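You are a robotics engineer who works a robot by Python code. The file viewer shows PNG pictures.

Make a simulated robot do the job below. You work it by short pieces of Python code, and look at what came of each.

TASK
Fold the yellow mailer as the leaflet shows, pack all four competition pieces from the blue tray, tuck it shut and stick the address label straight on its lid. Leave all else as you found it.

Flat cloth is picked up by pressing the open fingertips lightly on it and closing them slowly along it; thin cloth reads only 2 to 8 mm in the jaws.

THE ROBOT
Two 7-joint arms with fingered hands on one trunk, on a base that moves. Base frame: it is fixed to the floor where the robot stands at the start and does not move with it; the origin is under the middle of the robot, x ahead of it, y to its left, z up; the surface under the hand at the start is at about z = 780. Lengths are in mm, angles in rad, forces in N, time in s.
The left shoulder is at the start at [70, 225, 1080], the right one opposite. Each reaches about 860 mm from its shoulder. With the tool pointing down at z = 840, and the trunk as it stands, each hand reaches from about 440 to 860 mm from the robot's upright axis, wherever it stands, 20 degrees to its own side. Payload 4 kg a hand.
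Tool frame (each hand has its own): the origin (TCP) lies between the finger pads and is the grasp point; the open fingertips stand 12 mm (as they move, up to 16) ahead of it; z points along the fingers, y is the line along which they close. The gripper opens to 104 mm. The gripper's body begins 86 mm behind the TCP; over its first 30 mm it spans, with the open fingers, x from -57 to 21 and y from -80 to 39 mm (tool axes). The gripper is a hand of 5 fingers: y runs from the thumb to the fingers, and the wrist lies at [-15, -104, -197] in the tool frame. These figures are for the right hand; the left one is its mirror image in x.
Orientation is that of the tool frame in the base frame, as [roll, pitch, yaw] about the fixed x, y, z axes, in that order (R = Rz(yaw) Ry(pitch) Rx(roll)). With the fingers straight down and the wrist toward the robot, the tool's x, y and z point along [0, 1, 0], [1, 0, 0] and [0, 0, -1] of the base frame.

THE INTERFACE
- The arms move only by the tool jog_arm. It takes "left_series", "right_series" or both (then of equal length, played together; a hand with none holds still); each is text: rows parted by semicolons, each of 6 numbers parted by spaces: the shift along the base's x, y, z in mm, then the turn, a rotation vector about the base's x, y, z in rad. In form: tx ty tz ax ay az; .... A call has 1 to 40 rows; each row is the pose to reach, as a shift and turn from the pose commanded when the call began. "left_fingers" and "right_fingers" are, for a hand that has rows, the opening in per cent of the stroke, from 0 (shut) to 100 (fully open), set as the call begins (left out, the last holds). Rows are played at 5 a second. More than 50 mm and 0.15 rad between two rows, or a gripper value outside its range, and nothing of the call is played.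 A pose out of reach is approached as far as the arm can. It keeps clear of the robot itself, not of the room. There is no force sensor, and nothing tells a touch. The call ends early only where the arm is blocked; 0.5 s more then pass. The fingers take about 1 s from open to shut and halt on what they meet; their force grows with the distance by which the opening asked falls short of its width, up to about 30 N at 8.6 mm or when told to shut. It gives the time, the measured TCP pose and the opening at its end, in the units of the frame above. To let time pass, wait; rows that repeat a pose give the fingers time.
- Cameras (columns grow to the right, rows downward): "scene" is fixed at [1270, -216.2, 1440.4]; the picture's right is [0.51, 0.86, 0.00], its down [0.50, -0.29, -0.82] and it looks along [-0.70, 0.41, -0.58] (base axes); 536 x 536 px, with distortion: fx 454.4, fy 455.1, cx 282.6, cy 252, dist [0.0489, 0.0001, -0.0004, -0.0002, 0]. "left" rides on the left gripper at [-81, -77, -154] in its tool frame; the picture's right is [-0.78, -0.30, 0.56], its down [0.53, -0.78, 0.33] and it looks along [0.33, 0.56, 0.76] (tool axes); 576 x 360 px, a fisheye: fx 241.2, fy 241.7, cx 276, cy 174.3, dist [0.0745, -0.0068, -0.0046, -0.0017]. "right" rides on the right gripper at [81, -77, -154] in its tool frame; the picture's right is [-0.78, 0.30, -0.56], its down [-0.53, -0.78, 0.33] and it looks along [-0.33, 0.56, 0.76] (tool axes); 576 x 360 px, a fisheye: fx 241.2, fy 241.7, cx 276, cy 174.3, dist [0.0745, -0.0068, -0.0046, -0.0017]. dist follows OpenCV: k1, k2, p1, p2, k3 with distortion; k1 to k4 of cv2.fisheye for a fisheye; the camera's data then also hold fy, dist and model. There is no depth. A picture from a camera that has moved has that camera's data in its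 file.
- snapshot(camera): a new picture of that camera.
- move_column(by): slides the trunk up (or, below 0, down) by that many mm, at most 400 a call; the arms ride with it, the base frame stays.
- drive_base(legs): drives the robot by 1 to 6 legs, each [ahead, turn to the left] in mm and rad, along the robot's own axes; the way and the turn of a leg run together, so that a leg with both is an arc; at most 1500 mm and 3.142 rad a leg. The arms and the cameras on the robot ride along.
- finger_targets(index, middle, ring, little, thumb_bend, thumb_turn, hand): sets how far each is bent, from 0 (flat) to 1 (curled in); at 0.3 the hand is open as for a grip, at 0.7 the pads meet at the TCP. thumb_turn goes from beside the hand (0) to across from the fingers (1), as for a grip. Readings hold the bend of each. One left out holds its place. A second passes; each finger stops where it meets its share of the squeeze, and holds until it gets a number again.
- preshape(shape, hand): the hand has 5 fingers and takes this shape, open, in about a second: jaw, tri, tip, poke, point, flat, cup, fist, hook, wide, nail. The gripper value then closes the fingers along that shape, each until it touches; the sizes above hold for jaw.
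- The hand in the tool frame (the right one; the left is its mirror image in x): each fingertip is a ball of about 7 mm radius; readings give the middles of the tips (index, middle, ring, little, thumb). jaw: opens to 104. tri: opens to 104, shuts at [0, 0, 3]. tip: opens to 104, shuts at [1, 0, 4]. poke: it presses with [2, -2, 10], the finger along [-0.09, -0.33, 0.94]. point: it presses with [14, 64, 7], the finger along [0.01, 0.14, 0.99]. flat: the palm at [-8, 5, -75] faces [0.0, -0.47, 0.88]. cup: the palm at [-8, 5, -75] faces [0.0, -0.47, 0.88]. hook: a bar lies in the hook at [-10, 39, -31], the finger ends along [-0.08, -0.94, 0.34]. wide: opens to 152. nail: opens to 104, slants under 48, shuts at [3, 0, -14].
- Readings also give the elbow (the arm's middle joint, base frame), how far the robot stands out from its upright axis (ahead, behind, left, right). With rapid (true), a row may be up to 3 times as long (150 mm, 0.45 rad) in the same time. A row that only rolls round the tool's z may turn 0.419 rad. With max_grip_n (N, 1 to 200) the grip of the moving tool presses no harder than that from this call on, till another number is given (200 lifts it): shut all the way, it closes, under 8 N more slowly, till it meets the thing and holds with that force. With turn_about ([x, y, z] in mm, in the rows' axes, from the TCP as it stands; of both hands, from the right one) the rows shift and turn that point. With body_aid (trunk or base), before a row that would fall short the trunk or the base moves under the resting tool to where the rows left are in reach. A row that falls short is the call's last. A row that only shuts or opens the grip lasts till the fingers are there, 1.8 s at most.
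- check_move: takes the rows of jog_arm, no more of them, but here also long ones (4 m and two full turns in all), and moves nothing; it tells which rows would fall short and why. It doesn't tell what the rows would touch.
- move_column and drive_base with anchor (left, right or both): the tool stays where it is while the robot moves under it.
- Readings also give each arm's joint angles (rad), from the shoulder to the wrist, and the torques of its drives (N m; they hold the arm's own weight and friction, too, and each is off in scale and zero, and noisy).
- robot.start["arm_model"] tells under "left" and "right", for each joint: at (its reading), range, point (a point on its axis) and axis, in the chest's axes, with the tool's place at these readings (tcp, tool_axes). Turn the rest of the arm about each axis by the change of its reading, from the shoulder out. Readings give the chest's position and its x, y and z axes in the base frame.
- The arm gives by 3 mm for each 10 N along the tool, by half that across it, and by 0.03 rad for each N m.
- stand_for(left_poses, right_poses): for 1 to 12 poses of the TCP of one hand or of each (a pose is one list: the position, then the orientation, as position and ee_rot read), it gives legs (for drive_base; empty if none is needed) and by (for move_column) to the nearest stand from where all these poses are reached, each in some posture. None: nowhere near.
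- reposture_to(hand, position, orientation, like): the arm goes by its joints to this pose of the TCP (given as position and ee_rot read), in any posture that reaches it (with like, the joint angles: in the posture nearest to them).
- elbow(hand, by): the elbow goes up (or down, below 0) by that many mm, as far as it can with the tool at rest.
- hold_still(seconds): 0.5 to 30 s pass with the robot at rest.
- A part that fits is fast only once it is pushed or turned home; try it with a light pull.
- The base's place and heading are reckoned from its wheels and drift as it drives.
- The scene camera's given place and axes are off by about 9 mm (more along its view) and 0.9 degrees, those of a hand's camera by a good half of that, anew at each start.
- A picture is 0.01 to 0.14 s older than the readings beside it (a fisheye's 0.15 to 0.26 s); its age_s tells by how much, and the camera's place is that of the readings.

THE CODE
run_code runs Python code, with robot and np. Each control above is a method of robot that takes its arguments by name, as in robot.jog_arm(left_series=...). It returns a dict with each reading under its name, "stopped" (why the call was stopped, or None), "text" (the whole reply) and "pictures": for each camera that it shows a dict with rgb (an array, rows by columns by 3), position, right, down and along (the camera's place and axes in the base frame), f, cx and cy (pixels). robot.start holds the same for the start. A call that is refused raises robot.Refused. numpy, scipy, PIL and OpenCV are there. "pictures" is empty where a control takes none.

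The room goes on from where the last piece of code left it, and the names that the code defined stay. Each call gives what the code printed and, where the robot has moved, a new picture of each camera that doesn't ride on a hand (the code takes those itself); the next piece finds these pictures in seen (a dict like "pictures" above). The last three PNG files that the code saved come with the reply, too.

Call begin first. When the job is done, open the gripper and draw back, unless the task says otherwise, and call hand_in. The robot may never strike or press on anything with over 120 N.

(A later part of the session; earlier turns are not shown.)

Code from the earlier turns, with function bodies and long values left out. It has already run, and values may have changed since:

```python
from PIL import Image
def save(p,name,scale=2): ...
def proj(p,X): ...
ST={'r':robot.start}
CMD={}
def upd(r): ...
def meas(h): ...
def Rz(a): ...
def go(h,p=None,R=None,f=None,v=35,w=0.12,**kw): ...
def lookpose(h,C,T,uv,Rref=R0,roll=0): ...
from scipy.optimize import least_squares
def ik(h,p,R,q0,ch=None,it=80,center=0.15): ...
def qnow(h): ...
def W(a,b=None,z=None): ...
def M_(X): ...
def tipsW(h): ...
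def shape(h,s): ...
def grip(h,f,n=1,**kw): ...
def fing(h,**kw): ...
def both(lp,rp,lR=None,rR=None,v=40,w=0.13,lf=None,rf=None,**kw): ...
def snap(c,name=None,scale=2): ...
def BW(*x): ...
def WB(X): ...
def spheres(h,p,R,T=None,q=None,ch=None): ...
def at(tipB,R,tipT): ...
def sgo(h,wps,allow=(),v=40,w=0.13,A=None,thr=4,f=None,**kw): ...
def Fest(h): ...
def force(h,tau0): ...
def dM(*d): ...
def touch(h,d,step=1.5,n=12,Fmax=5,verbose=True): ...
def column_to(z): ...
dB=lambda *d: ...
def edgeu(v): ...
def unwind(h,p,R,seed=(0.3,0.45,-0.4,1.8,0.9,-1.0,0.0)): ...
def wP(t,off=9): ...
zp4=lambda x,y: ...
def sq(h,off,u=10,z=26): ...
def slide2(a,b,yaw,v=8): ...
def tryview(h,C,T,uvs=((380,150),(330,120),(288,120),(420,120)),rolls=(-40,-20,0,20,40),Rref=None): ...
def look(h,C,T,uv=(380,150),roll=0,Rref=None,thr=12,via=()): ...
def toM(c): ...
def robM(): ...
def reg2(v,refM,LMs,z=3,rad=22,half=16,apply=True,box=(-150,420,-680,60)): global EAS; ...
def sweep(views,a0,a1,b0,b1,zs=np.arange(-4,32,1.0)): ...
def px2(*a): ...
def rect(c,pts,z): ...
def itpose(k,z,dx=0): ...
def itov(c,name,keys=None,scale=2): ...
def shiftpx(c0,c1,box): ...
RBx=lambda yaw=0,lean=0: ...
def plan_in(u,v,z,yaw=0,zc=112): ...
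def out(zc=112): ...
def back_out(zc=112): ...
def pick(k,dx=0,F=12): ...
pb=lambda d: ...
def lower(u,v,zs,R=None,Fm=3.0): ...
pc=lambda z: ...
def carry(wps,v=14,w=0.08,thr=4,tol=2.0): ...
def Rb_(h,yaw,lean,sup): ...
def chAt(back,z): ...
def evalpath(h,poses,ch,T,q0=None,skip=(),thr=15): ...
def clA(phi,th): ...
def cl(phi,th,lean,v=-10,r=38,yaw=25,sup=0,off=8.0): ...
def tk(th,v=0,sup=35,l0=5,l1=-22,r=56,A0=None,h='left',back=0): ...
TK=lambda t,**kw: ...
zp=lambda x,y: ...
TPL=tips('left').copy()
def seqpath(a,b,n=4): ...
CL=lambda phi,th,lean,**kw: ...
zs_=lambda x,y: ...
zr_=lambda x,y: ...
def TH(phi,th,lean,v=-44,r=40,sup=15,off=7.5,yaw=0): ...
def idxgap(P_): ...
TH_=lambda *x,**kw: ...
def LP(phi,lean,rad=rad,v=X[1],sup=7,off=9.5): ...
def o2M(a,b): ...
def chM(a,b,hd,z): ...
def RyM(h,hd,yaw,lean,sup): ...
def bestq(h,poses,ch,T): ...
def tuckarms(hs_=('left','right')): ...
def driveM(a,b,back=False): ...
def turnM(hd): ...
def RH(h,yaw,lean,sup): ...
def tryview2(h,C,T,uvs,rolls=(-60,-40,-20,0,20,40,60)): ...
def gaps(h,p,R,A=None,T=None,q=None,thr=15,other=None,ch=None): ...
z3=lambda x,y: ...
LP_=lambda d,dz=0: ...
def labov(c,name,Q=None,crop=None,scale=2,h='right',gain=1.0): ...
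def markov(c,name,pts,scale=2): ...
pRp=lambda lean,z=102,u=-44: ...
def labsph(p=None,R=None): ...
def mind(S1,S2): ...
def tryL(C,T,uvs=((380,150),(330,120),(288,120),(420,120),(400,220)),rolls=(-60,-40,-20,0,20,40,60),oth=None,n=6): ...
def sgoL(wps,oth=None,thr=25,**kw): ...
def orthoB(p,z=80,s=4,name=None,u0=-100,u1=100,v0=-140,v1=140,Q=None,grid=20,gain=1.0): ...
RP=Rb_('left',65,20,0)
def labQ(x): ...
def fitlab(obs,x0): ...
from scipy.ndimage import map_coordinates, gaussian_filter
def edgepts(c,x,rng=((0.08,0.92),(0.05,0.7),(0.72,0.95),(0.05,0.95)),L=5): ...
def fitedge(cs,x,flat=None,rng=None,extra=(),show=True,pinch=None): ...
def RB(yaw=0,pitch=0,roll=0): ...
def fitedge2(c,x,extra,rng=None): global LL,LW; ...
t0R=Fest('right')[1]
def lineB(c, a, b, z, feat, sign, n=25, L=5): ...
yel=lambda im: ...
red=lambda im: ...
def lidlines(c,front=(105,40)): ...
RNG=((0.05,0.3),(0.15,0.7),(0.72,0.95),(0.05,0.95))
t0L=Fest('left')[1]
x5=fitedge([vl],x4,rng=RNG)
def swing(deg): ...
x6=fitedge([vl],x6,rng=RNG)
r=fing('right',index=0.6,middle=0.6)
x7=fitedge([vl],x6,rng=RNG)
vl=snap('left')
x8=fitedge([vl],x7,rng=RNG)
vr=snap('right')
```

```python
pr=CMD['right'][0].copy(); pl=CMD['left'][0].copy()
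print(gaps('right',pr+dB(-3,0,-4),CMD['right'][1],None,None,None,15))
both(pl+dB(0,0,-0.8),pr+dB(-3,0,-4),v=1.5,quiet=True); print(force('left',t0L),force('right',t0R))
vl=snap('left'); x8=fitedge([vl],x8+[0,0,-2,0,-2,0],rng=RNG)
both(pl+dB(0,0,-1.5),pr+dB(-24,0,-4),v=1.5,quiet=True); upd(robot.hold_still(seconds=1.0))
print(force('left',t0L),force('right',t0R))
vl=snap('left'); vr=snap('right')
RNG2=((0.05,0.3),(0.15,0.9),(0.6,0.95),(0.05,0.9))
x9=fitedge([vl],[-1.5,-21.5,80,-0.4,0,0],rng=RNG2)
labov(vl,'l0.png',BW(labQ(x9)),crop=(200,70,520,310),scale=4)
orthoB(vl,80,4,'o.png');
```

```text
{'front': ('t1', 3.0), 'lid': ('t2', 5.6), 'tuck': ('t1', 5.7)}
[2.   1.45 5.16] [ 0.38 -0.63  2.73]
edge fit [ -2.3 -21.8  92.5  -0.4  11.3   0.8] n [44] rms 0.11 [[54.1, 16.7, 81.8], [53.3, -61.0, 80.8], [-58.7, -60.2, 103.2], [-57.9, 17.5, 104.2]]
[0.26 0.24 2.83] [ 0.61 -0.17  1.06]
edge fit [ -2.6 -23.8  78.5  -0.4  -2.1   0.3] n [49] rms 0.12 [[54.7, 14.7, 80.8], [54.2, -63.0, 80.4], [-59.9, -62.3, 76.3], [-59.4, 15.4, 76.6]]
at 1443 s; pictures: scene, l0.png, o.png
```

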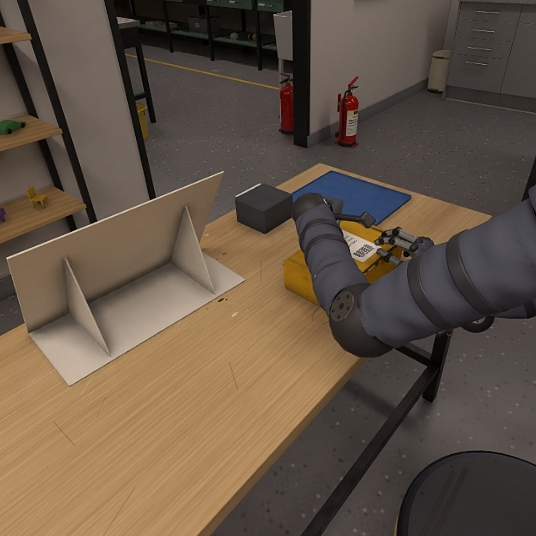

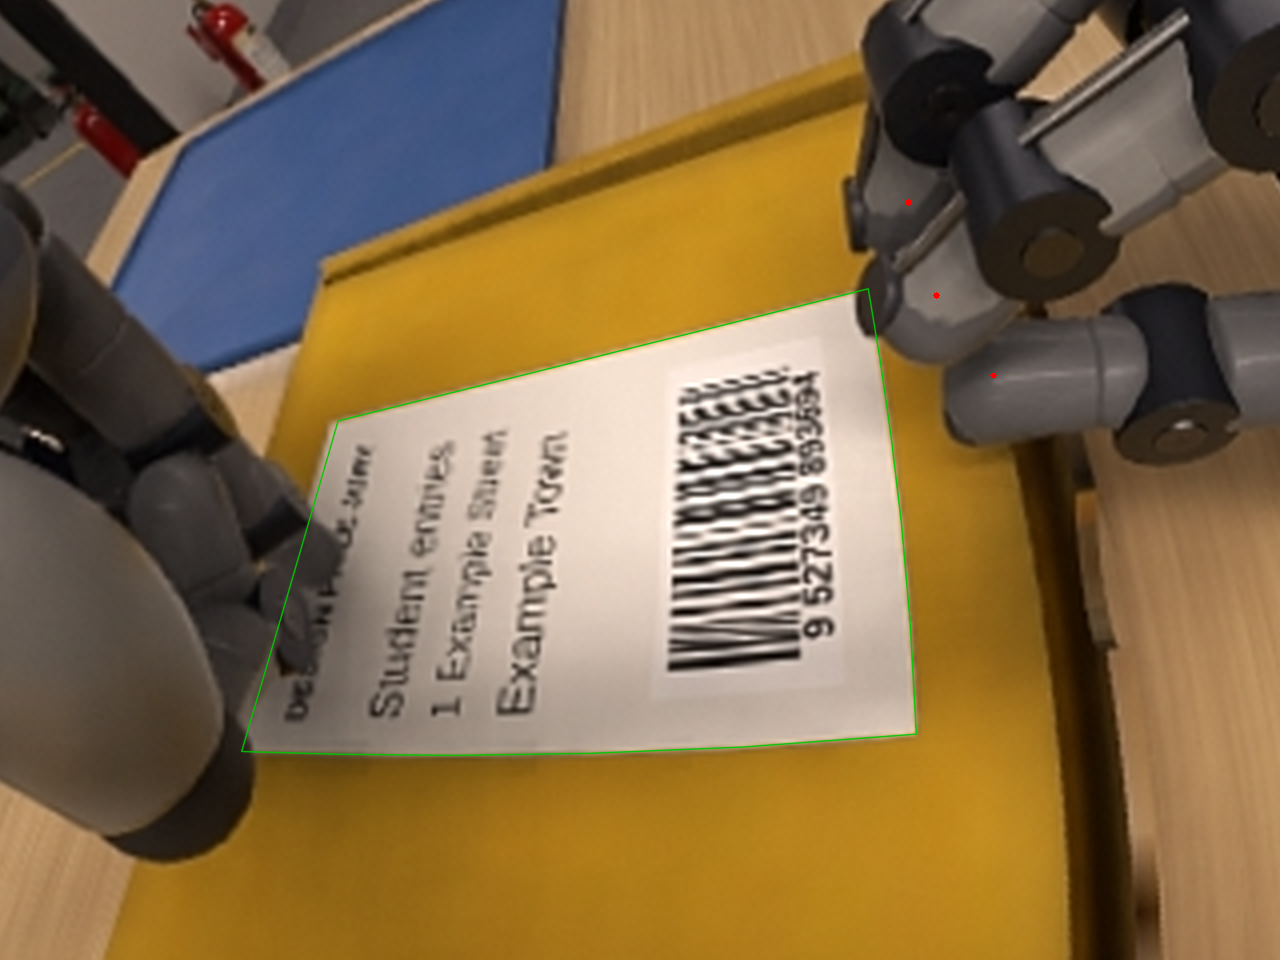

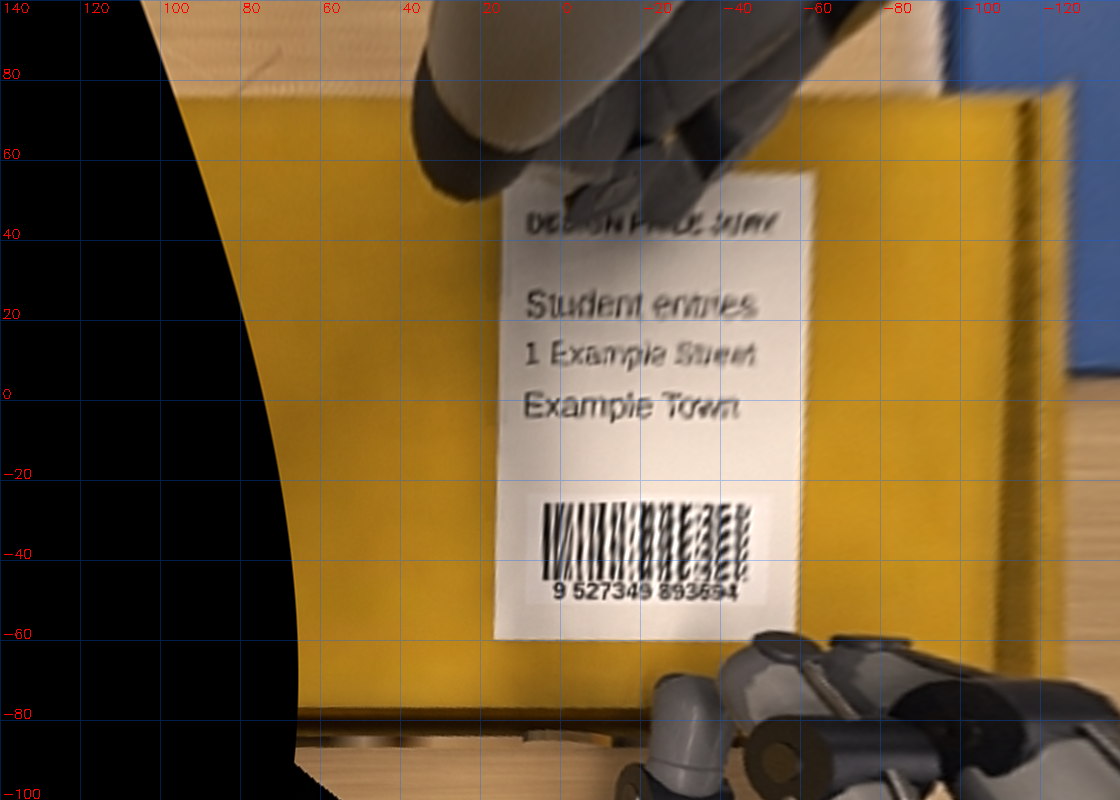

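```python
pr,RR=CMD['right']
sgo('right',[(pr+dB(-15,0,10),RR),(pr+dB(-15,-20,70),RR),(pr+dB(20,-190,150),RR)],thr=1,v=20)
go('left',CMD['left'][0]+dB(0,0,8),v=2,quiet=True); go('left',CMD['left'][0]+dB(0,0,40),v=15,quiet=True)
oth=spheres('right',*meas('right'),None,qnow('right'))
Cc=M_(BW(-10,-10,290)); Tc=M_(BW(0,-15,80))
tryL(Cc,Tc,uvs=((380,150),(400,180),(400,220),(370,120)),oth=oth,n=8)
```

```text
right t 1446.6 pos [ 632.1  593.5 1027.9] err [-0.49  0.56  0.6 ] rot err [0.001, 0.0, 0.0] w 10.7 elb [1069.1, 853.5, 1007.3]
(np.float64(0.59), (400, 180), 20, array([ 43., -98., 132.]), {}, ('cam', 'f02', 163), array([ 1. ,  0.2, -1.2,  1.3,  0.7, -1.4,  0.6]))
(np.float64(0.58), (400, 220), 20, array([  57., -118.,  132.]), {}, ('cam', 'f02', 164), array([ 0.9,  0.2, -1.1,  1.3,  0.6, -1.3,  0.6]))
(np.float64(0.56), (380, 150), 20, array([ 22., -90., 129.]), {}, ('cam', 'f02', 163), array([ 1.1,  0.2, -1.3,  1.3,  0.9, -1.5,  0.6]))
(np.float64(0.52), (400, 220), 0, array([ 35., -95., 130.]), {}, ('cam', 'f02', 164), array([ 0.9,  0.2, -1. ,  1.5,  0.4, -1.5,  1. ]))
(np.float64(0.52), (400, 220), 40, array([  70., -146.,  133.]), {}, ('cam', 'f02', 166), array([ 1. ,  0.1, -1.1,  1.2,  0.8, -1.2,  0.2]))
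(np.float64(0.51), (400, 180), 40, array([  64., -123.,  134.]), {}, ('cam', 'f02', 164), array([ 1.1,  0.1, -1.2,  1.1,  0.9, -1.3,  0.2]))
(np.float64(0.51), (370, 120), 20, array([  7., -77., 131.]), {}, ('cam', 'f02', 162), array([ 1.2,  0.2, -1.4,  1.2,  1.1, -1.5,  0.6]))
(np.float64(0.5), (380, 150), 40, array([  47., -108.,  130.]), {}, ('cam', 'f02', 163), array([ 1.2,  0.1, -1.3,  1.1,  1. , -1.4,  0.2]))
at 1449 s; pictures: scene
```

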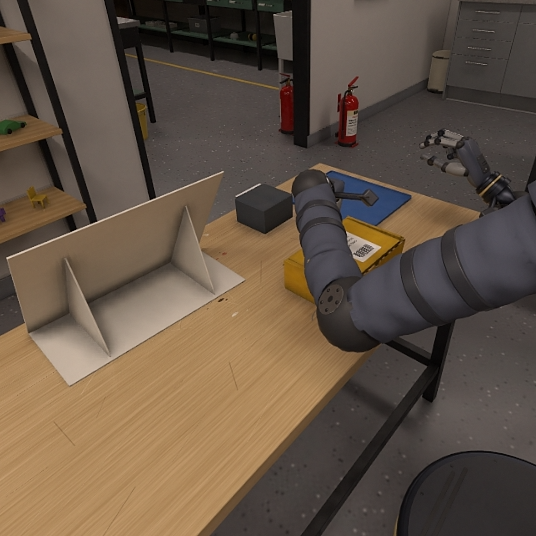

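```python
PV=lookpose('left',W(*M_(BW(-10,-10,310))),W(*M_(BW(0,-10,80))),(410,185),Rref=RH('left',0,0,0),roll=20)
sgoL([PV],oth=oth,thr=25,v=20); upd(robot.hold_still(seconds=0.7))
vt=snap('left','l0.png')
def lineB(c,a,b,z,feat,sign,n=25,L=5):
    g=gaussian_filter(feat(c['rgb'].astype(float)),0.6); a=np.array(a,float);b=np.array(b,float)
    d=(b-a)/np.linalg.norm(b-a); nn=np.array([-d[1],d[0]]); s=np.arange(-L,L+.01,0.2); out=[]
    for t in np.linspace(0,1,n):
        pr=0
        for k in (-1.5,0,1.5):
            X=a+(b-a)*t+k*d+s[:,None]*nn; zz=z(X[:,0],X[:,1]) if callable(z) else np.full(len(s),z)
            uv=proj(c,BW(np.c_[X,zz])); pr=pr+map_coordinates(g,[uv[:,1],uv[:,0]],order=1)
        dp=sign*np.gradient(pr); j=dp.argmax(); sl=slice(max(0,j-7),j+8); wv=np.maximum(dp[sl],0); out.append((t*np.linalg.norm(b-a),(s[sl]*wv).sum()/wv.sum()))
    o=np.array(out); f=least_squares(lambda y:y[0]*(o[:,0]-o[:,0].mean())+y[1]-o[:,1],[0,0],loss='soft_l1',f_scale=0.2)
    return round(float(np.degrees(np.arctan(f.x[0]))),2),((a+b)/2+nn*f.x[1]).round(1),round(float(np.std(f.fun)),2)
wh=lambda im:im.min(2)
ZL=lambda u,v:79.0+0.025*u
def measure(c):
    print('lid back ',lineB(c,(75,30),(75,-100),ZL,yel,-1))
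    print('lid front',lineB(c,(-77,95),(-77,-95),ZL,red,1))
    print('lid left ',lineB(c,(-70,109.5),(10,109.5),ZL,red,-1,L=4))
    print('lid right',lineB(c,(-60,-110),(60,-110),ZL,red,1,L=4))
    print('lab far  ',lineB(c,(55,10),(55,-55),ZL,wh,-1))
    print('lab near ',lineB(c,(-59,10),(-59,-55),ZL,wh,1))
    print('lab left ',lineB(c,(-52,16),(48,16),ZL,wh,-1))
    print('lab right',lineB(c,(-52,-61),(48,-61),ZL,wh,1))
measure(vt); xt=fitedge([vt],x9,rng=((.1,.9),)*4)
orthoB(vt,ZL,4,'o.png');
```

```text
min to right ('cam', 'f01', 166)
left t 1451.1 pos [579.3 296.8 934.8] err [-1.45  0.84 -1.76] rot err [0.001, -0.003, -0.002] w 0.2 elb [881.3, 127.4, 1094.1]
lid back  (0.15, array([ 75.1, -35. ]), 0.17)
lid front (-0.12, array([-76.1,   0. ]), 0.05)
lid left  (-0.05, array([-30. , 109.6]), 0.1)
lid right (-0.31, array([   0. , -110.5]), 0.04)
lab far   (-0.37, array([ 55.3, -22.5]), 0.05)
lab near  (-0.38, array([-59.4, -22.5]), 0.04)
lab left  (-0.24, array([-2. , 16.9]), 0.05)
lab right (-0.48, array([ -2. , -59.6]), 0.03)
edge fit [ -2.2 -22.   78.8  -0.4  -1.9   6. ] n [72] rms 0.46 [[55.0, 16.2, 84.8], [54.8, -61.0, 76.7], [-59.3, -60.3, 72.9], [-59.1, 17.0, 81.0]]
at 1452 s; pictures: scene, l0.png, o.png
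```

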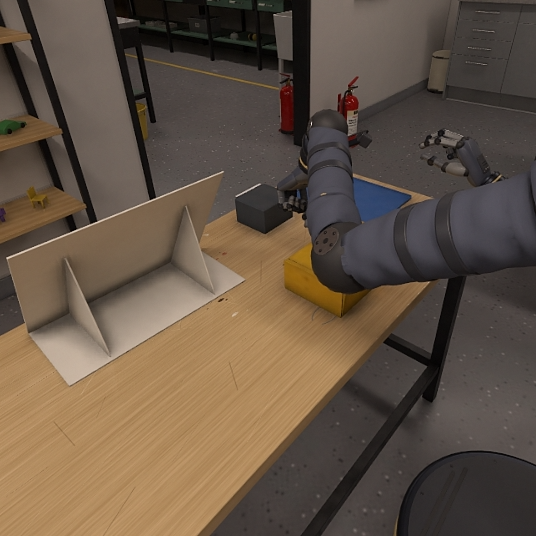

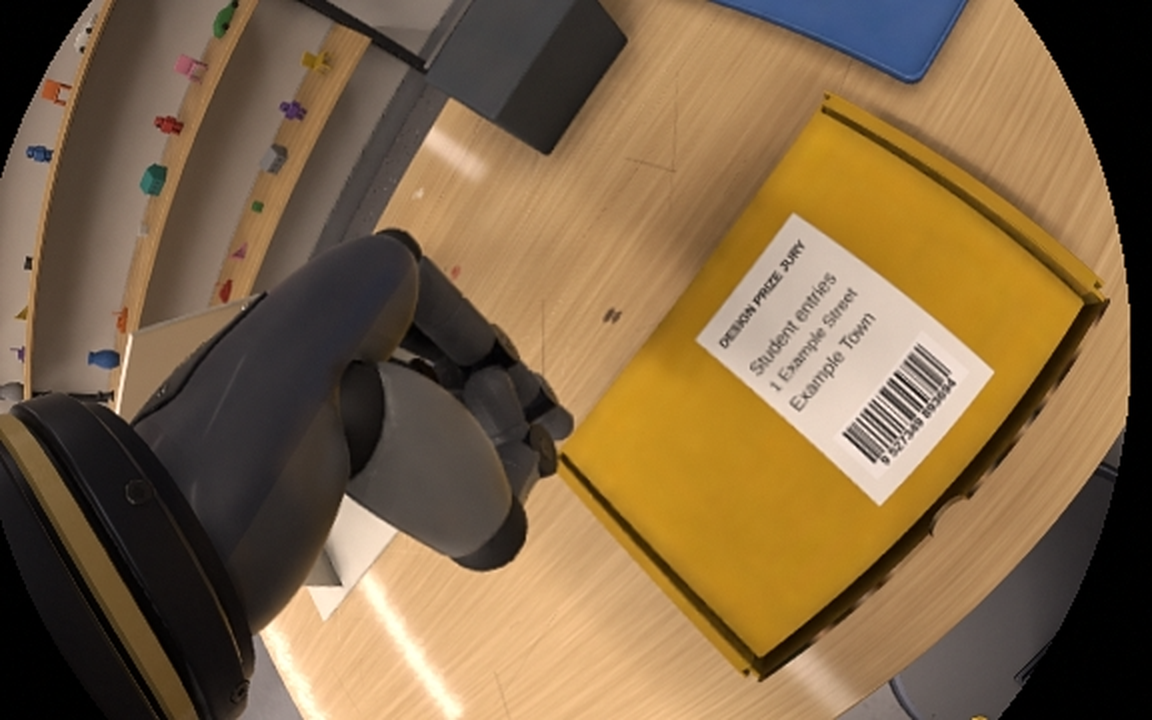

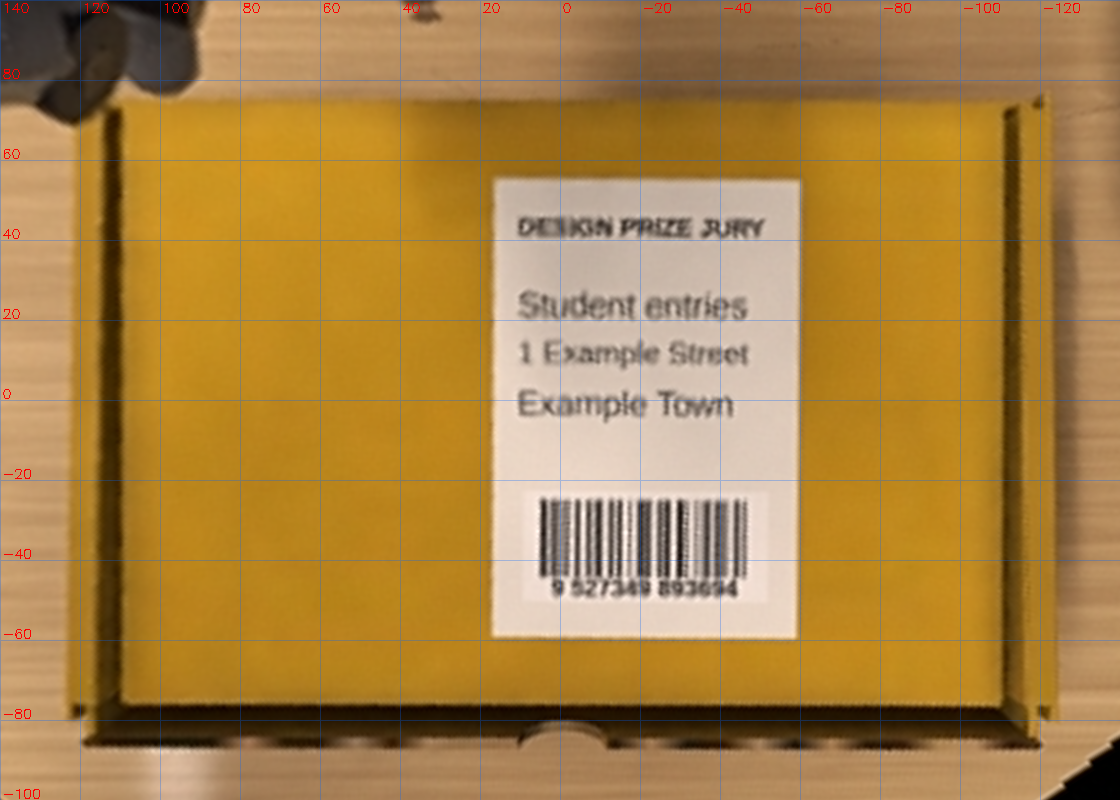

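```python
def dab(u,v,F=10,hold=1.0,pic=False):
    zc=ZL(u,v)+7.5
    p,_=at((u,v,zc+14),RP,TPL[0]); sgo('left',[(p,RP)],thr=1,v=15,quiet=True)
    go('left',p-[0,0,8],v=4,quiet=True); t0=Fest('left')[1]
    go('left',p-[0,0,14+0.55*F],v=2.5,quiet=True)
    for k in range(5):
        f=force('left',t0)[2]
        if f>F-1.5: break
        go('left',CMD['left'][0]-[0,0,min(2.5,(F-f)*0.7)],quiet=True)
    upd(robot.hold_still(seconds=hold))
    print((u,v),'F',force('left',t0).round(1),'tip',WB(tipsW('left')[0]).round(1),'cmd dz',round(CMD['left'][0][2]-p[2]+14,1))
    c=snap('left') if pic else None
    go('left',p,v=4,quiet=True); return c
p,_=at((-2,-21,135),RP,TPL[0]); sgoL([(p,RP)],oth=oth,thr=25,v=20)
c=dab(-2,-21,pic=True); save(c,'l0.png',2)
c2=snap('left'); orthoB(c2,ZL,4,'o.png');
```

```text
min to right ('cam', 'f01', 167)
left t 1454.0 pos [617.4 393.1 914.4] err [-0.97  0.38 -2.75] rot err [-0.004, -0.002, -0.001] w 0.2 elb [959.2, 74.3, 1043.0]
(-2, -21) F [ 1.3 -1.9  9.4] tip [ -0.2 -20.3  86.5] cmd dz -6.9
at 1460 s; pictures: scene, l0.png, o.png
```

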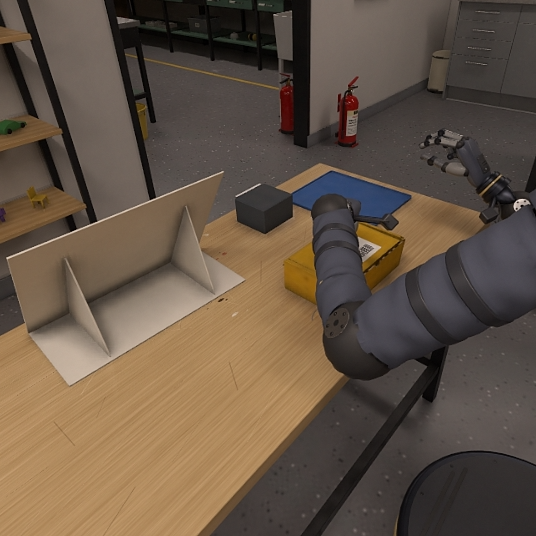

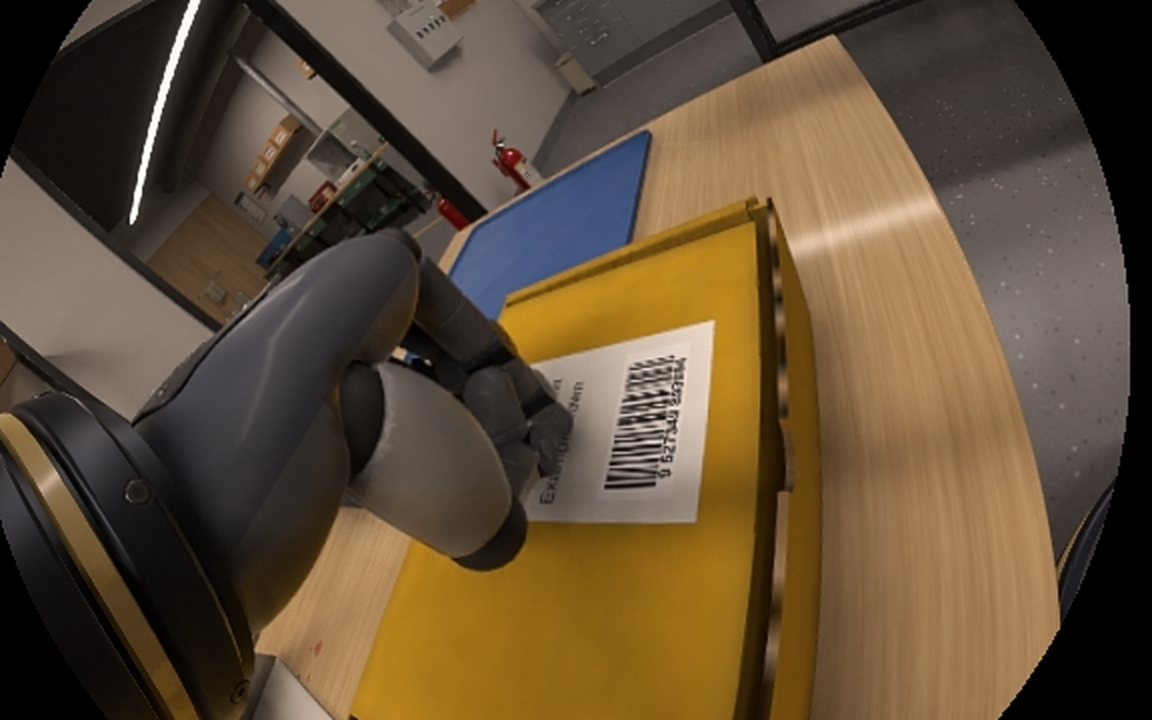

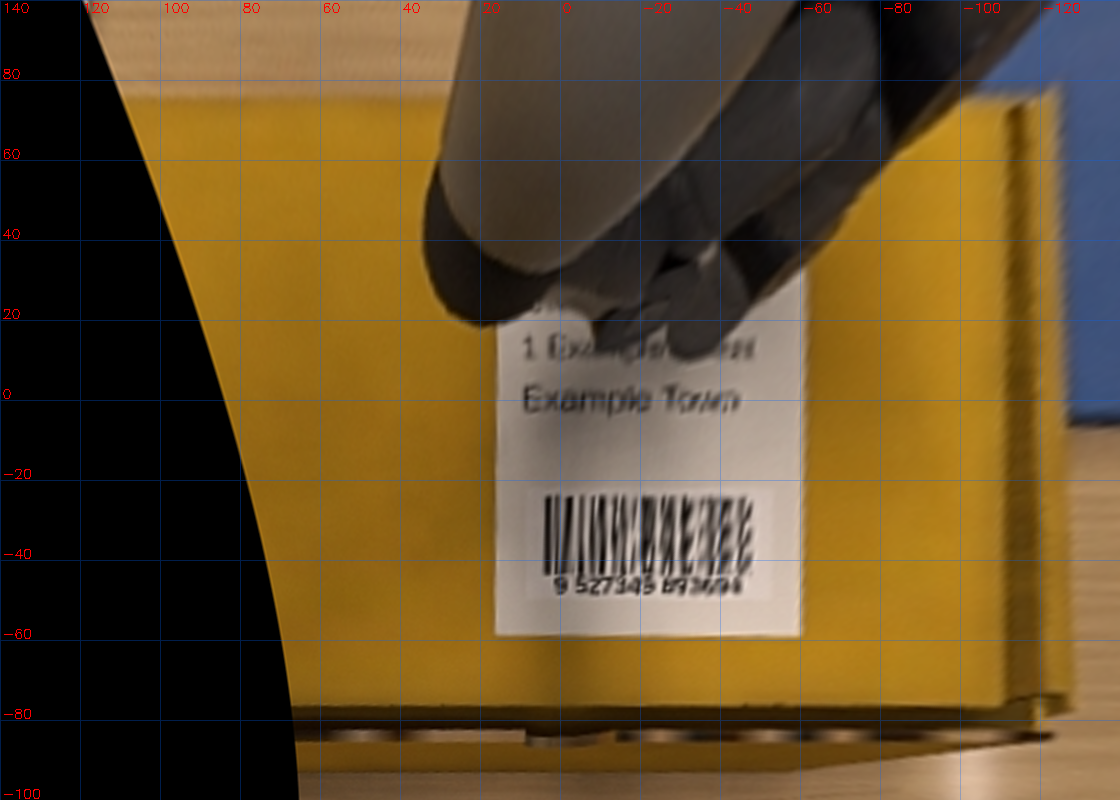

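```python
for u,v in [(42,-21),(42,5),(-2,5),(-46,5),(-46,-21),(-46,-48),(-2,-48),(42,-48)]:
    dab(u,v,F=11)
dab(-2,-21,F=15,hold=2.5)
go('left',CMD['left'][0]+dB(0,0,40),v=15,quiet=True)
sgoL([PV],oth=oth,thr=25,v=20); upd(robot.hold_still(seconds=0.7))
vt2=snap('left','l0.png'); measure(vt2); orthoB(vt2,ZL,4,'o.png');
```

```text
(42, -21) F [ 1.6 -1.4  9.1] tip [ 42.4 -22.2  89.4] cmd dz -6.0
(42, 5) F [ 2.3 -1.9  9.8] tip [42.4  4.6 88.6] cmd dz -8.5
(-2, 5) F [-0.3 -1.  13.3] tip [ 0.4  2.6 85.9] cmd dz -8.3
(-46, 5) F [-2.7  0.4  8.6] tip [-45.7   4.8  83.4] cmd dz -6.0
(-46, -21) F [-1.5 -0.2 12.8] tip [-45.6 -22.2  83.8] cmd dz -8.4
(-46, -48) F [ 0.6 -0.2 11.3] tip [-45.5 -48.8  84.7] cmd dz -7.8
(-2, -48) F [-0.7 -1.5  8.9] tip [ -0.6 -49.2  85.7] cmd dz -6.0
(42, -48) F [ 2.7 -3.1 13.1] tip [ 43.7 -48.8  88.6] cmd dz -11.3
(-2, -21) F [ 0.4  0.9 14.6] tip [ -1.4 -21.4  86.3] cmd dz -10.8
min to right ('cam', 'f01', 166)
left t 1520.6 pos [579.4 297.4 934.4] err [-1.35  1.44 -2.16] rot err [0.003, -0.002, 0.007] w 0.2 elb [882.3, 124.3, 1094.9]
lid back  (0.07, array([ 75.5, -35. ]), 0.24)
lid front (-0.05, array([-76.9,   0. ]), 0.05)
lid left  (0.06, array([-30. , 110.9]), 0.09)
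lid right (-0.25, array([   0. , -110.9]), 0.04)
lab far   (-0.41, array([ 55.6, -22.5]), 0.06)
lab near  (-0.31, array([-60. , -22.5]), 0.03)
lab left  (-0.26, array([-2. , 17.4]), 0.04)
lab right (-0.43, array([ -2. , -59.6]), 0.03)
at 1521 s; pictures: scene, l0.png, o.png
```

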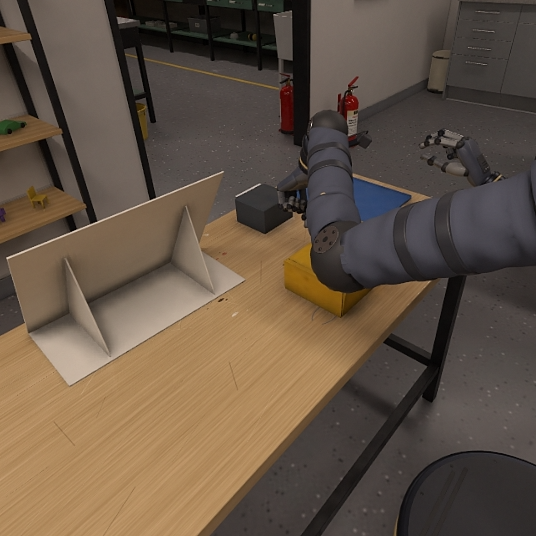

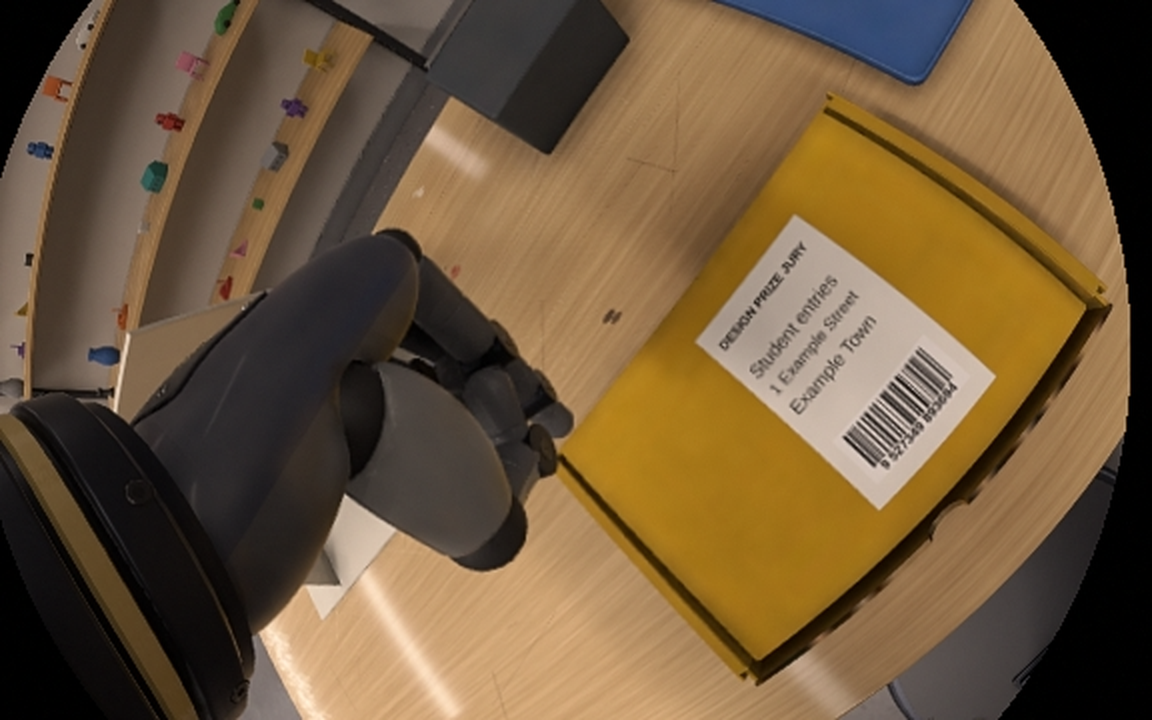

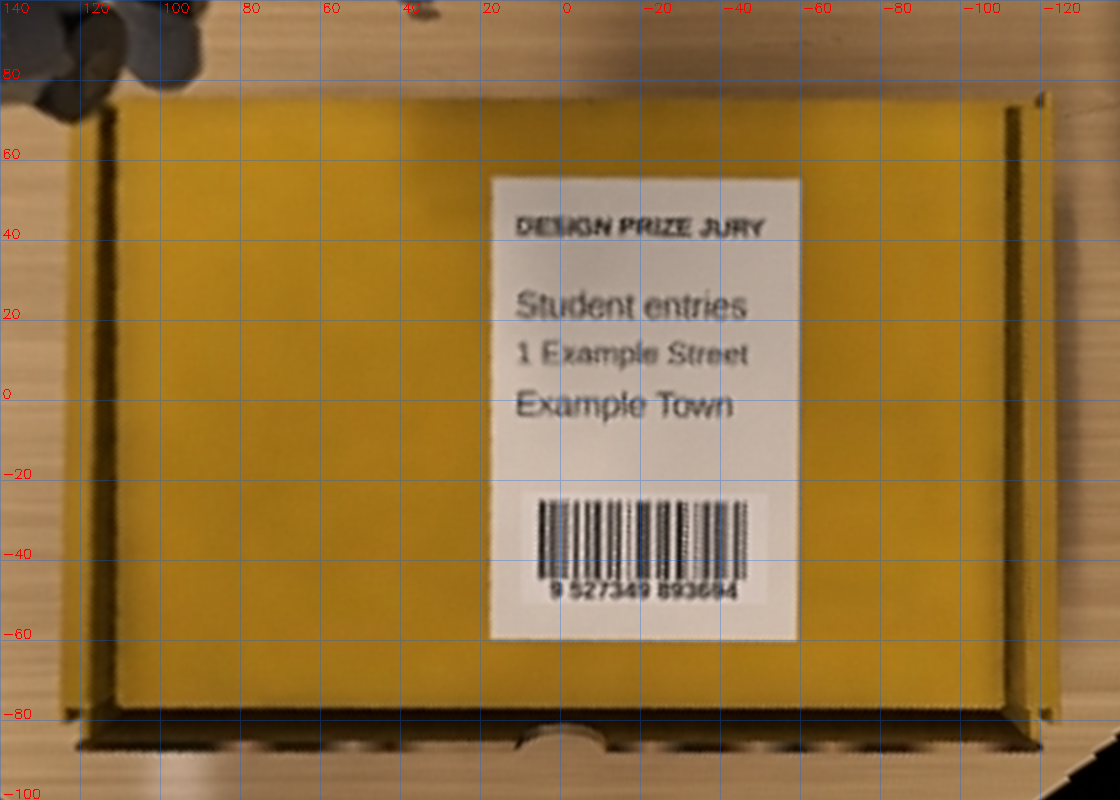

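```python
p,_=at((-2,-24,135),RP,TPL[0]); sgoL([(p,RP)],oth=oth,thr=25,v=20,quiet=True)
p,_=at((-2,-24,ZL(-2,0)+7.5+5),RP,TPL[0]); go('left',p,v=8,quiet=True); t0=Fest('left')[1]
touch('left',(0,0,-1),step=1.5,n=8,Fmax=2.5,verbose=False); print(force('left',t0),WB(tipsW('left')[0]))
for k in range(4):
    go('left',CMD['left'][0]+dB(0,2,0),v=1,quiet=True); print(force('left',t0).round(1),WB(tipsW('left')[0]).round(1))
go('left',CMD['left'][0]+dB(0,0,10),v=3,quiet=True); go('left',CMD['left'][0]+dB(0,0,35),v=15,quiet=True)
sgoL([PV],oth=oth,thr=25,v=20,quiet=True); upd(robot.hold_still(seconds=0.7))
vt3=snap('left'); measure(vt3); orthoB(vt3,ZL,4,'o.png');
```

```text
min to right ('palm', 'f02', 164)
[ 1.6  -2.44  2.8 ] [ -1.46 -24.3   85.24]
[-2.9  0.8  6.5] [ -1.8 -23.   87.3]
[-2.8 -0.5  4.6] [ -0.9 -25.2  87.6]
[-0.6 -3.6  4.7] [ -0.2 -23.3  87.6]
[ 0.6 -5.   2.4] [ -1.1 -18.2  84.4]
min to right ('cam', 'f01', 166)
lid back  (0.25, array([ 75.6, -35. ]), 0.14)
lid front (-0.06, array([-76.3,   0. ]), 0.05)
lid left  (0.12, array([-30. , 109.3]), 0.08)
lid right (-0.26, array([   0. , -111.7]), 0.06)
lab far   (-0.28, array([ 55.7, -22.5]), 0.06)
lab near  (-0.32, array([-59.5, -22.5]), 0.03)
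lab left  (-0.17, array([-2. , 16.2]), 0.04)
lab right (-0.4, array([ -2. , -60.5]), 0.04)
at 1536 s; pictures: scene, o.png
```

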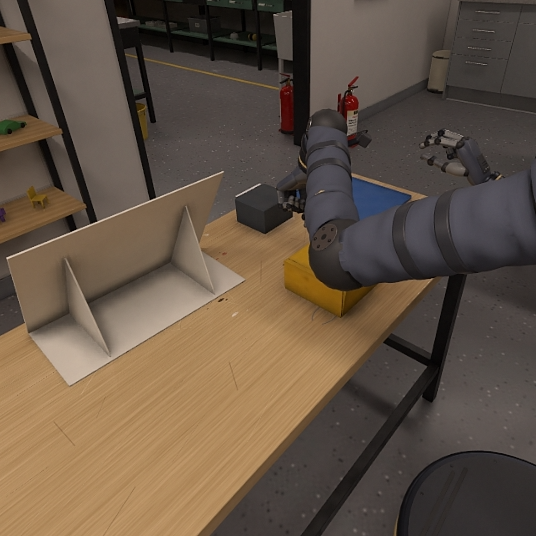

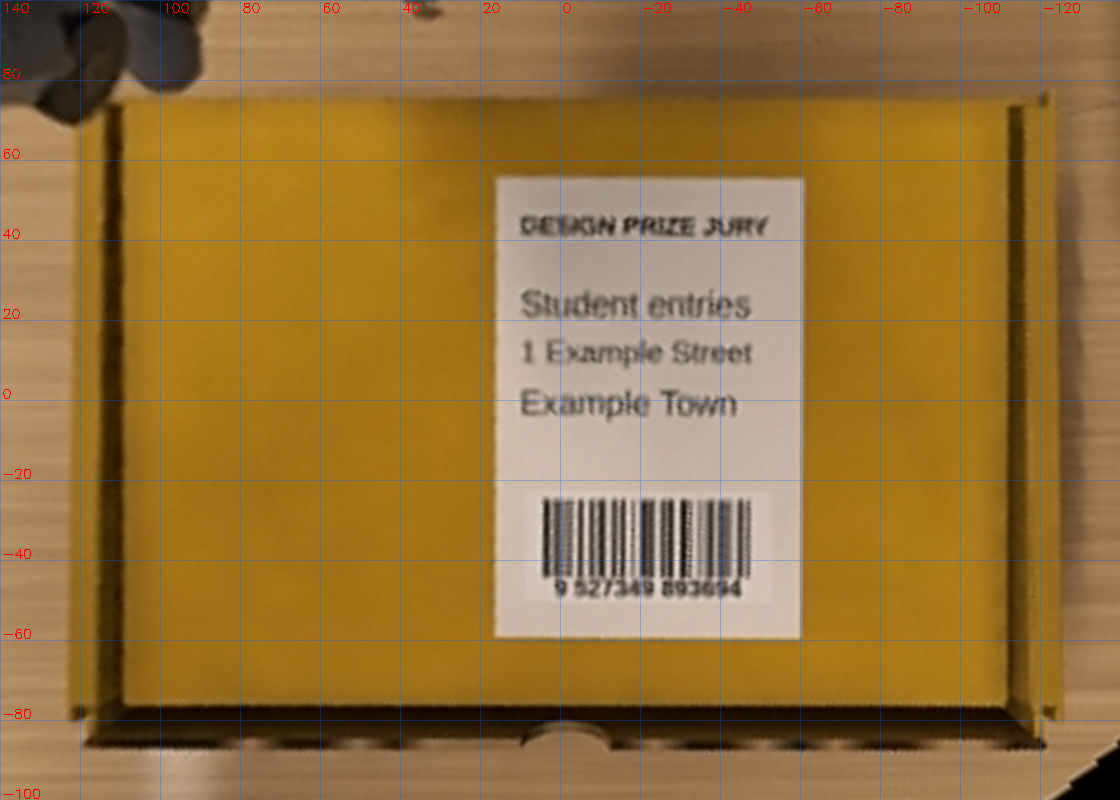

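```python
column_to(1430)
p,R=lookpose('left',W(*M_(BW(-270,150,330))),W(*M_(BW(0,0,50))),(400,190),Rref=RH('left',0,0,0),roll=20)
q,e,pts,m=ik('left',p,R,qnow('left')); print(M_(p).round(),q.round(2),e,m,gaps('left',p,R,None,None,q,40))
oth=spheres('right',*meas('right'),None,qnow('right'))
if e<1 and m>0.2: sgoL([(p,R)],oth=oth,thr=25,v=25)
upd(robot.hold_still(seconds=10))
vf=snap('left','l0.png')
cs=snap('scene'); s0=robot.start['pictures']['scene']['rgb']
Image.fromarray(np.hstack([s0,cs['rgb']])).resize((1608,804),Image.LANCZOS).save('s0.png')
```

```text
column [1148.3, 462.9, 1429.0] None [array([-1.4,  1.7, -1.9]), array([-0.4,  1. , -0.1])]
[-110.   18.  237.] [-0.02  0.8  -0.84  2.1  -0.54 -0.56  1.24] 1.8873129929788354e-13 0.4164720896631402 {}
min to right ('cam', 'cam', 172)
left t 1541.7 pos [ 764.   239.8 1015.7] err [-3.28  0.24 -0.83] rot err [0.001, -0.006, -0.004] w 0.2 elb [1195.1, 11.2, 1183.0]
at 1552 s; pictures: scene, l0.png, s0.png
```

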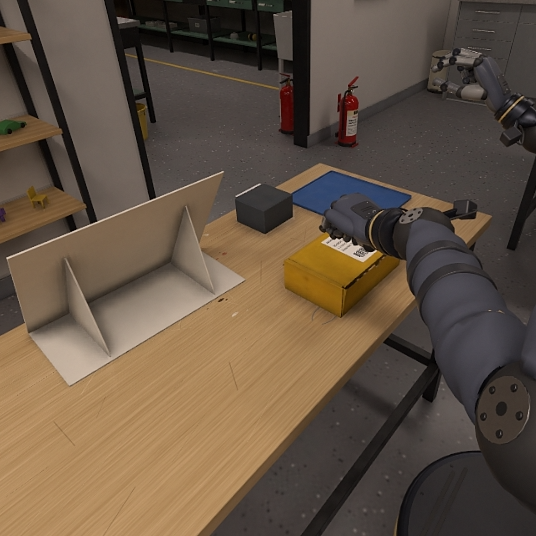

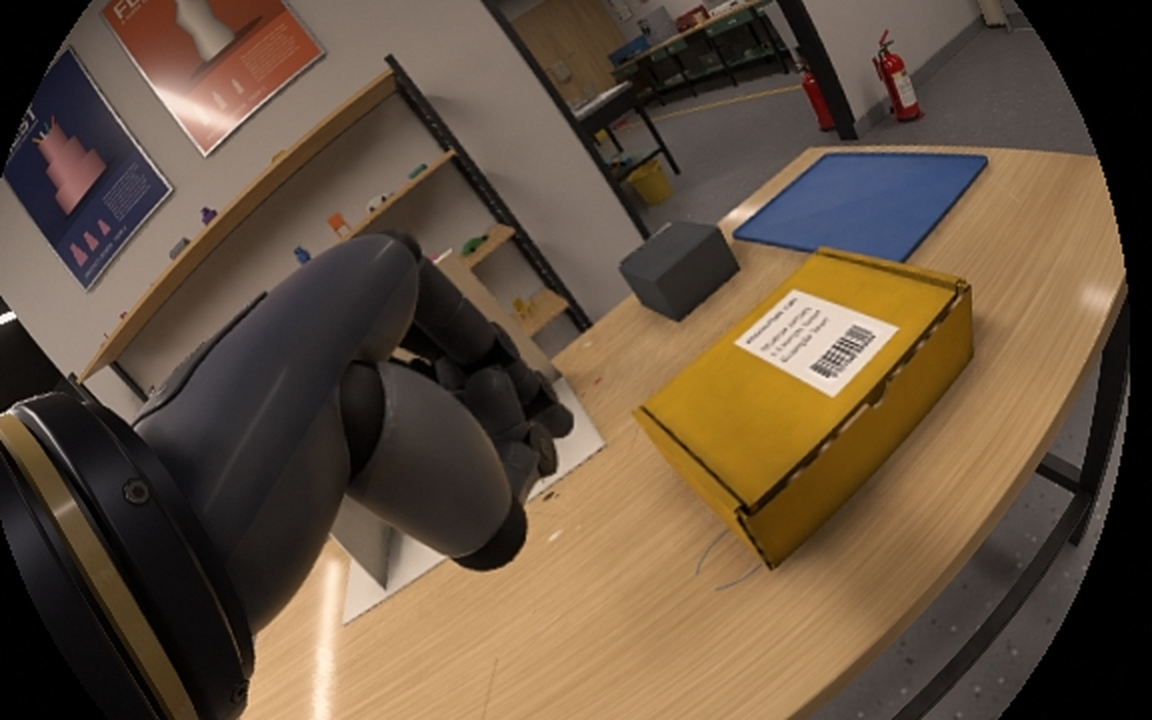

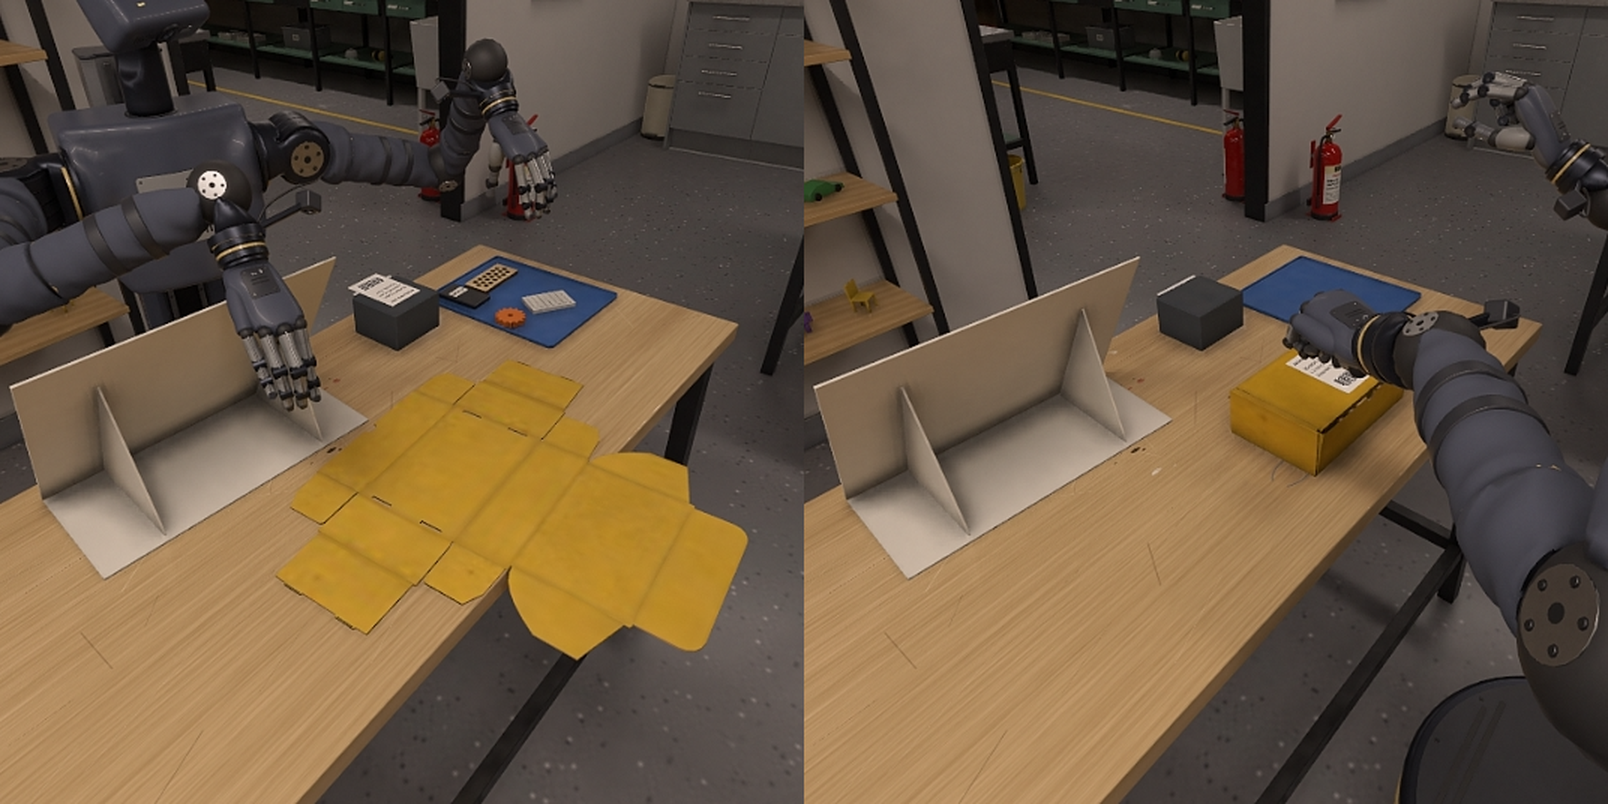

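```python
p,R=CMD['left']
sgoL([(p+dM(0,90,150),R)],oth=oth,thr=25,v=25)
shape('left','jaw'); shape('right','jaw')
grip('left',100,2); grip('right',100,2,max_grip_n=200)
upd(robot.hold_still(seconds=5))
print(ST['r']['left_width'],ST['r']['right_width'],M_(meas('left')[0]),M_(meas('right')[0]))
print([gaps(h,*meas(h),None,None,qnow(h),100) for h in ('left','right')])
vf=snap('left','l0.png'); cs=snap('scene','s0.png')
```

```text
min to right ('cam', 'cam', 238)
left t 1553.6 pos [ 795.   153.4 1166.7] err [-0.17 -0.59  0.17] rot err [0.001, -0.006, -0.004] w 0.2 elb [1212.4, -89.2, 1350.1]
97.9 101.9 [-110.16  108.68  387.4 ] [ -92.29 -360.14  408.2 ]
[{}, {}]
at 1563 s; pictures: scene, l0.png, s0.png
```

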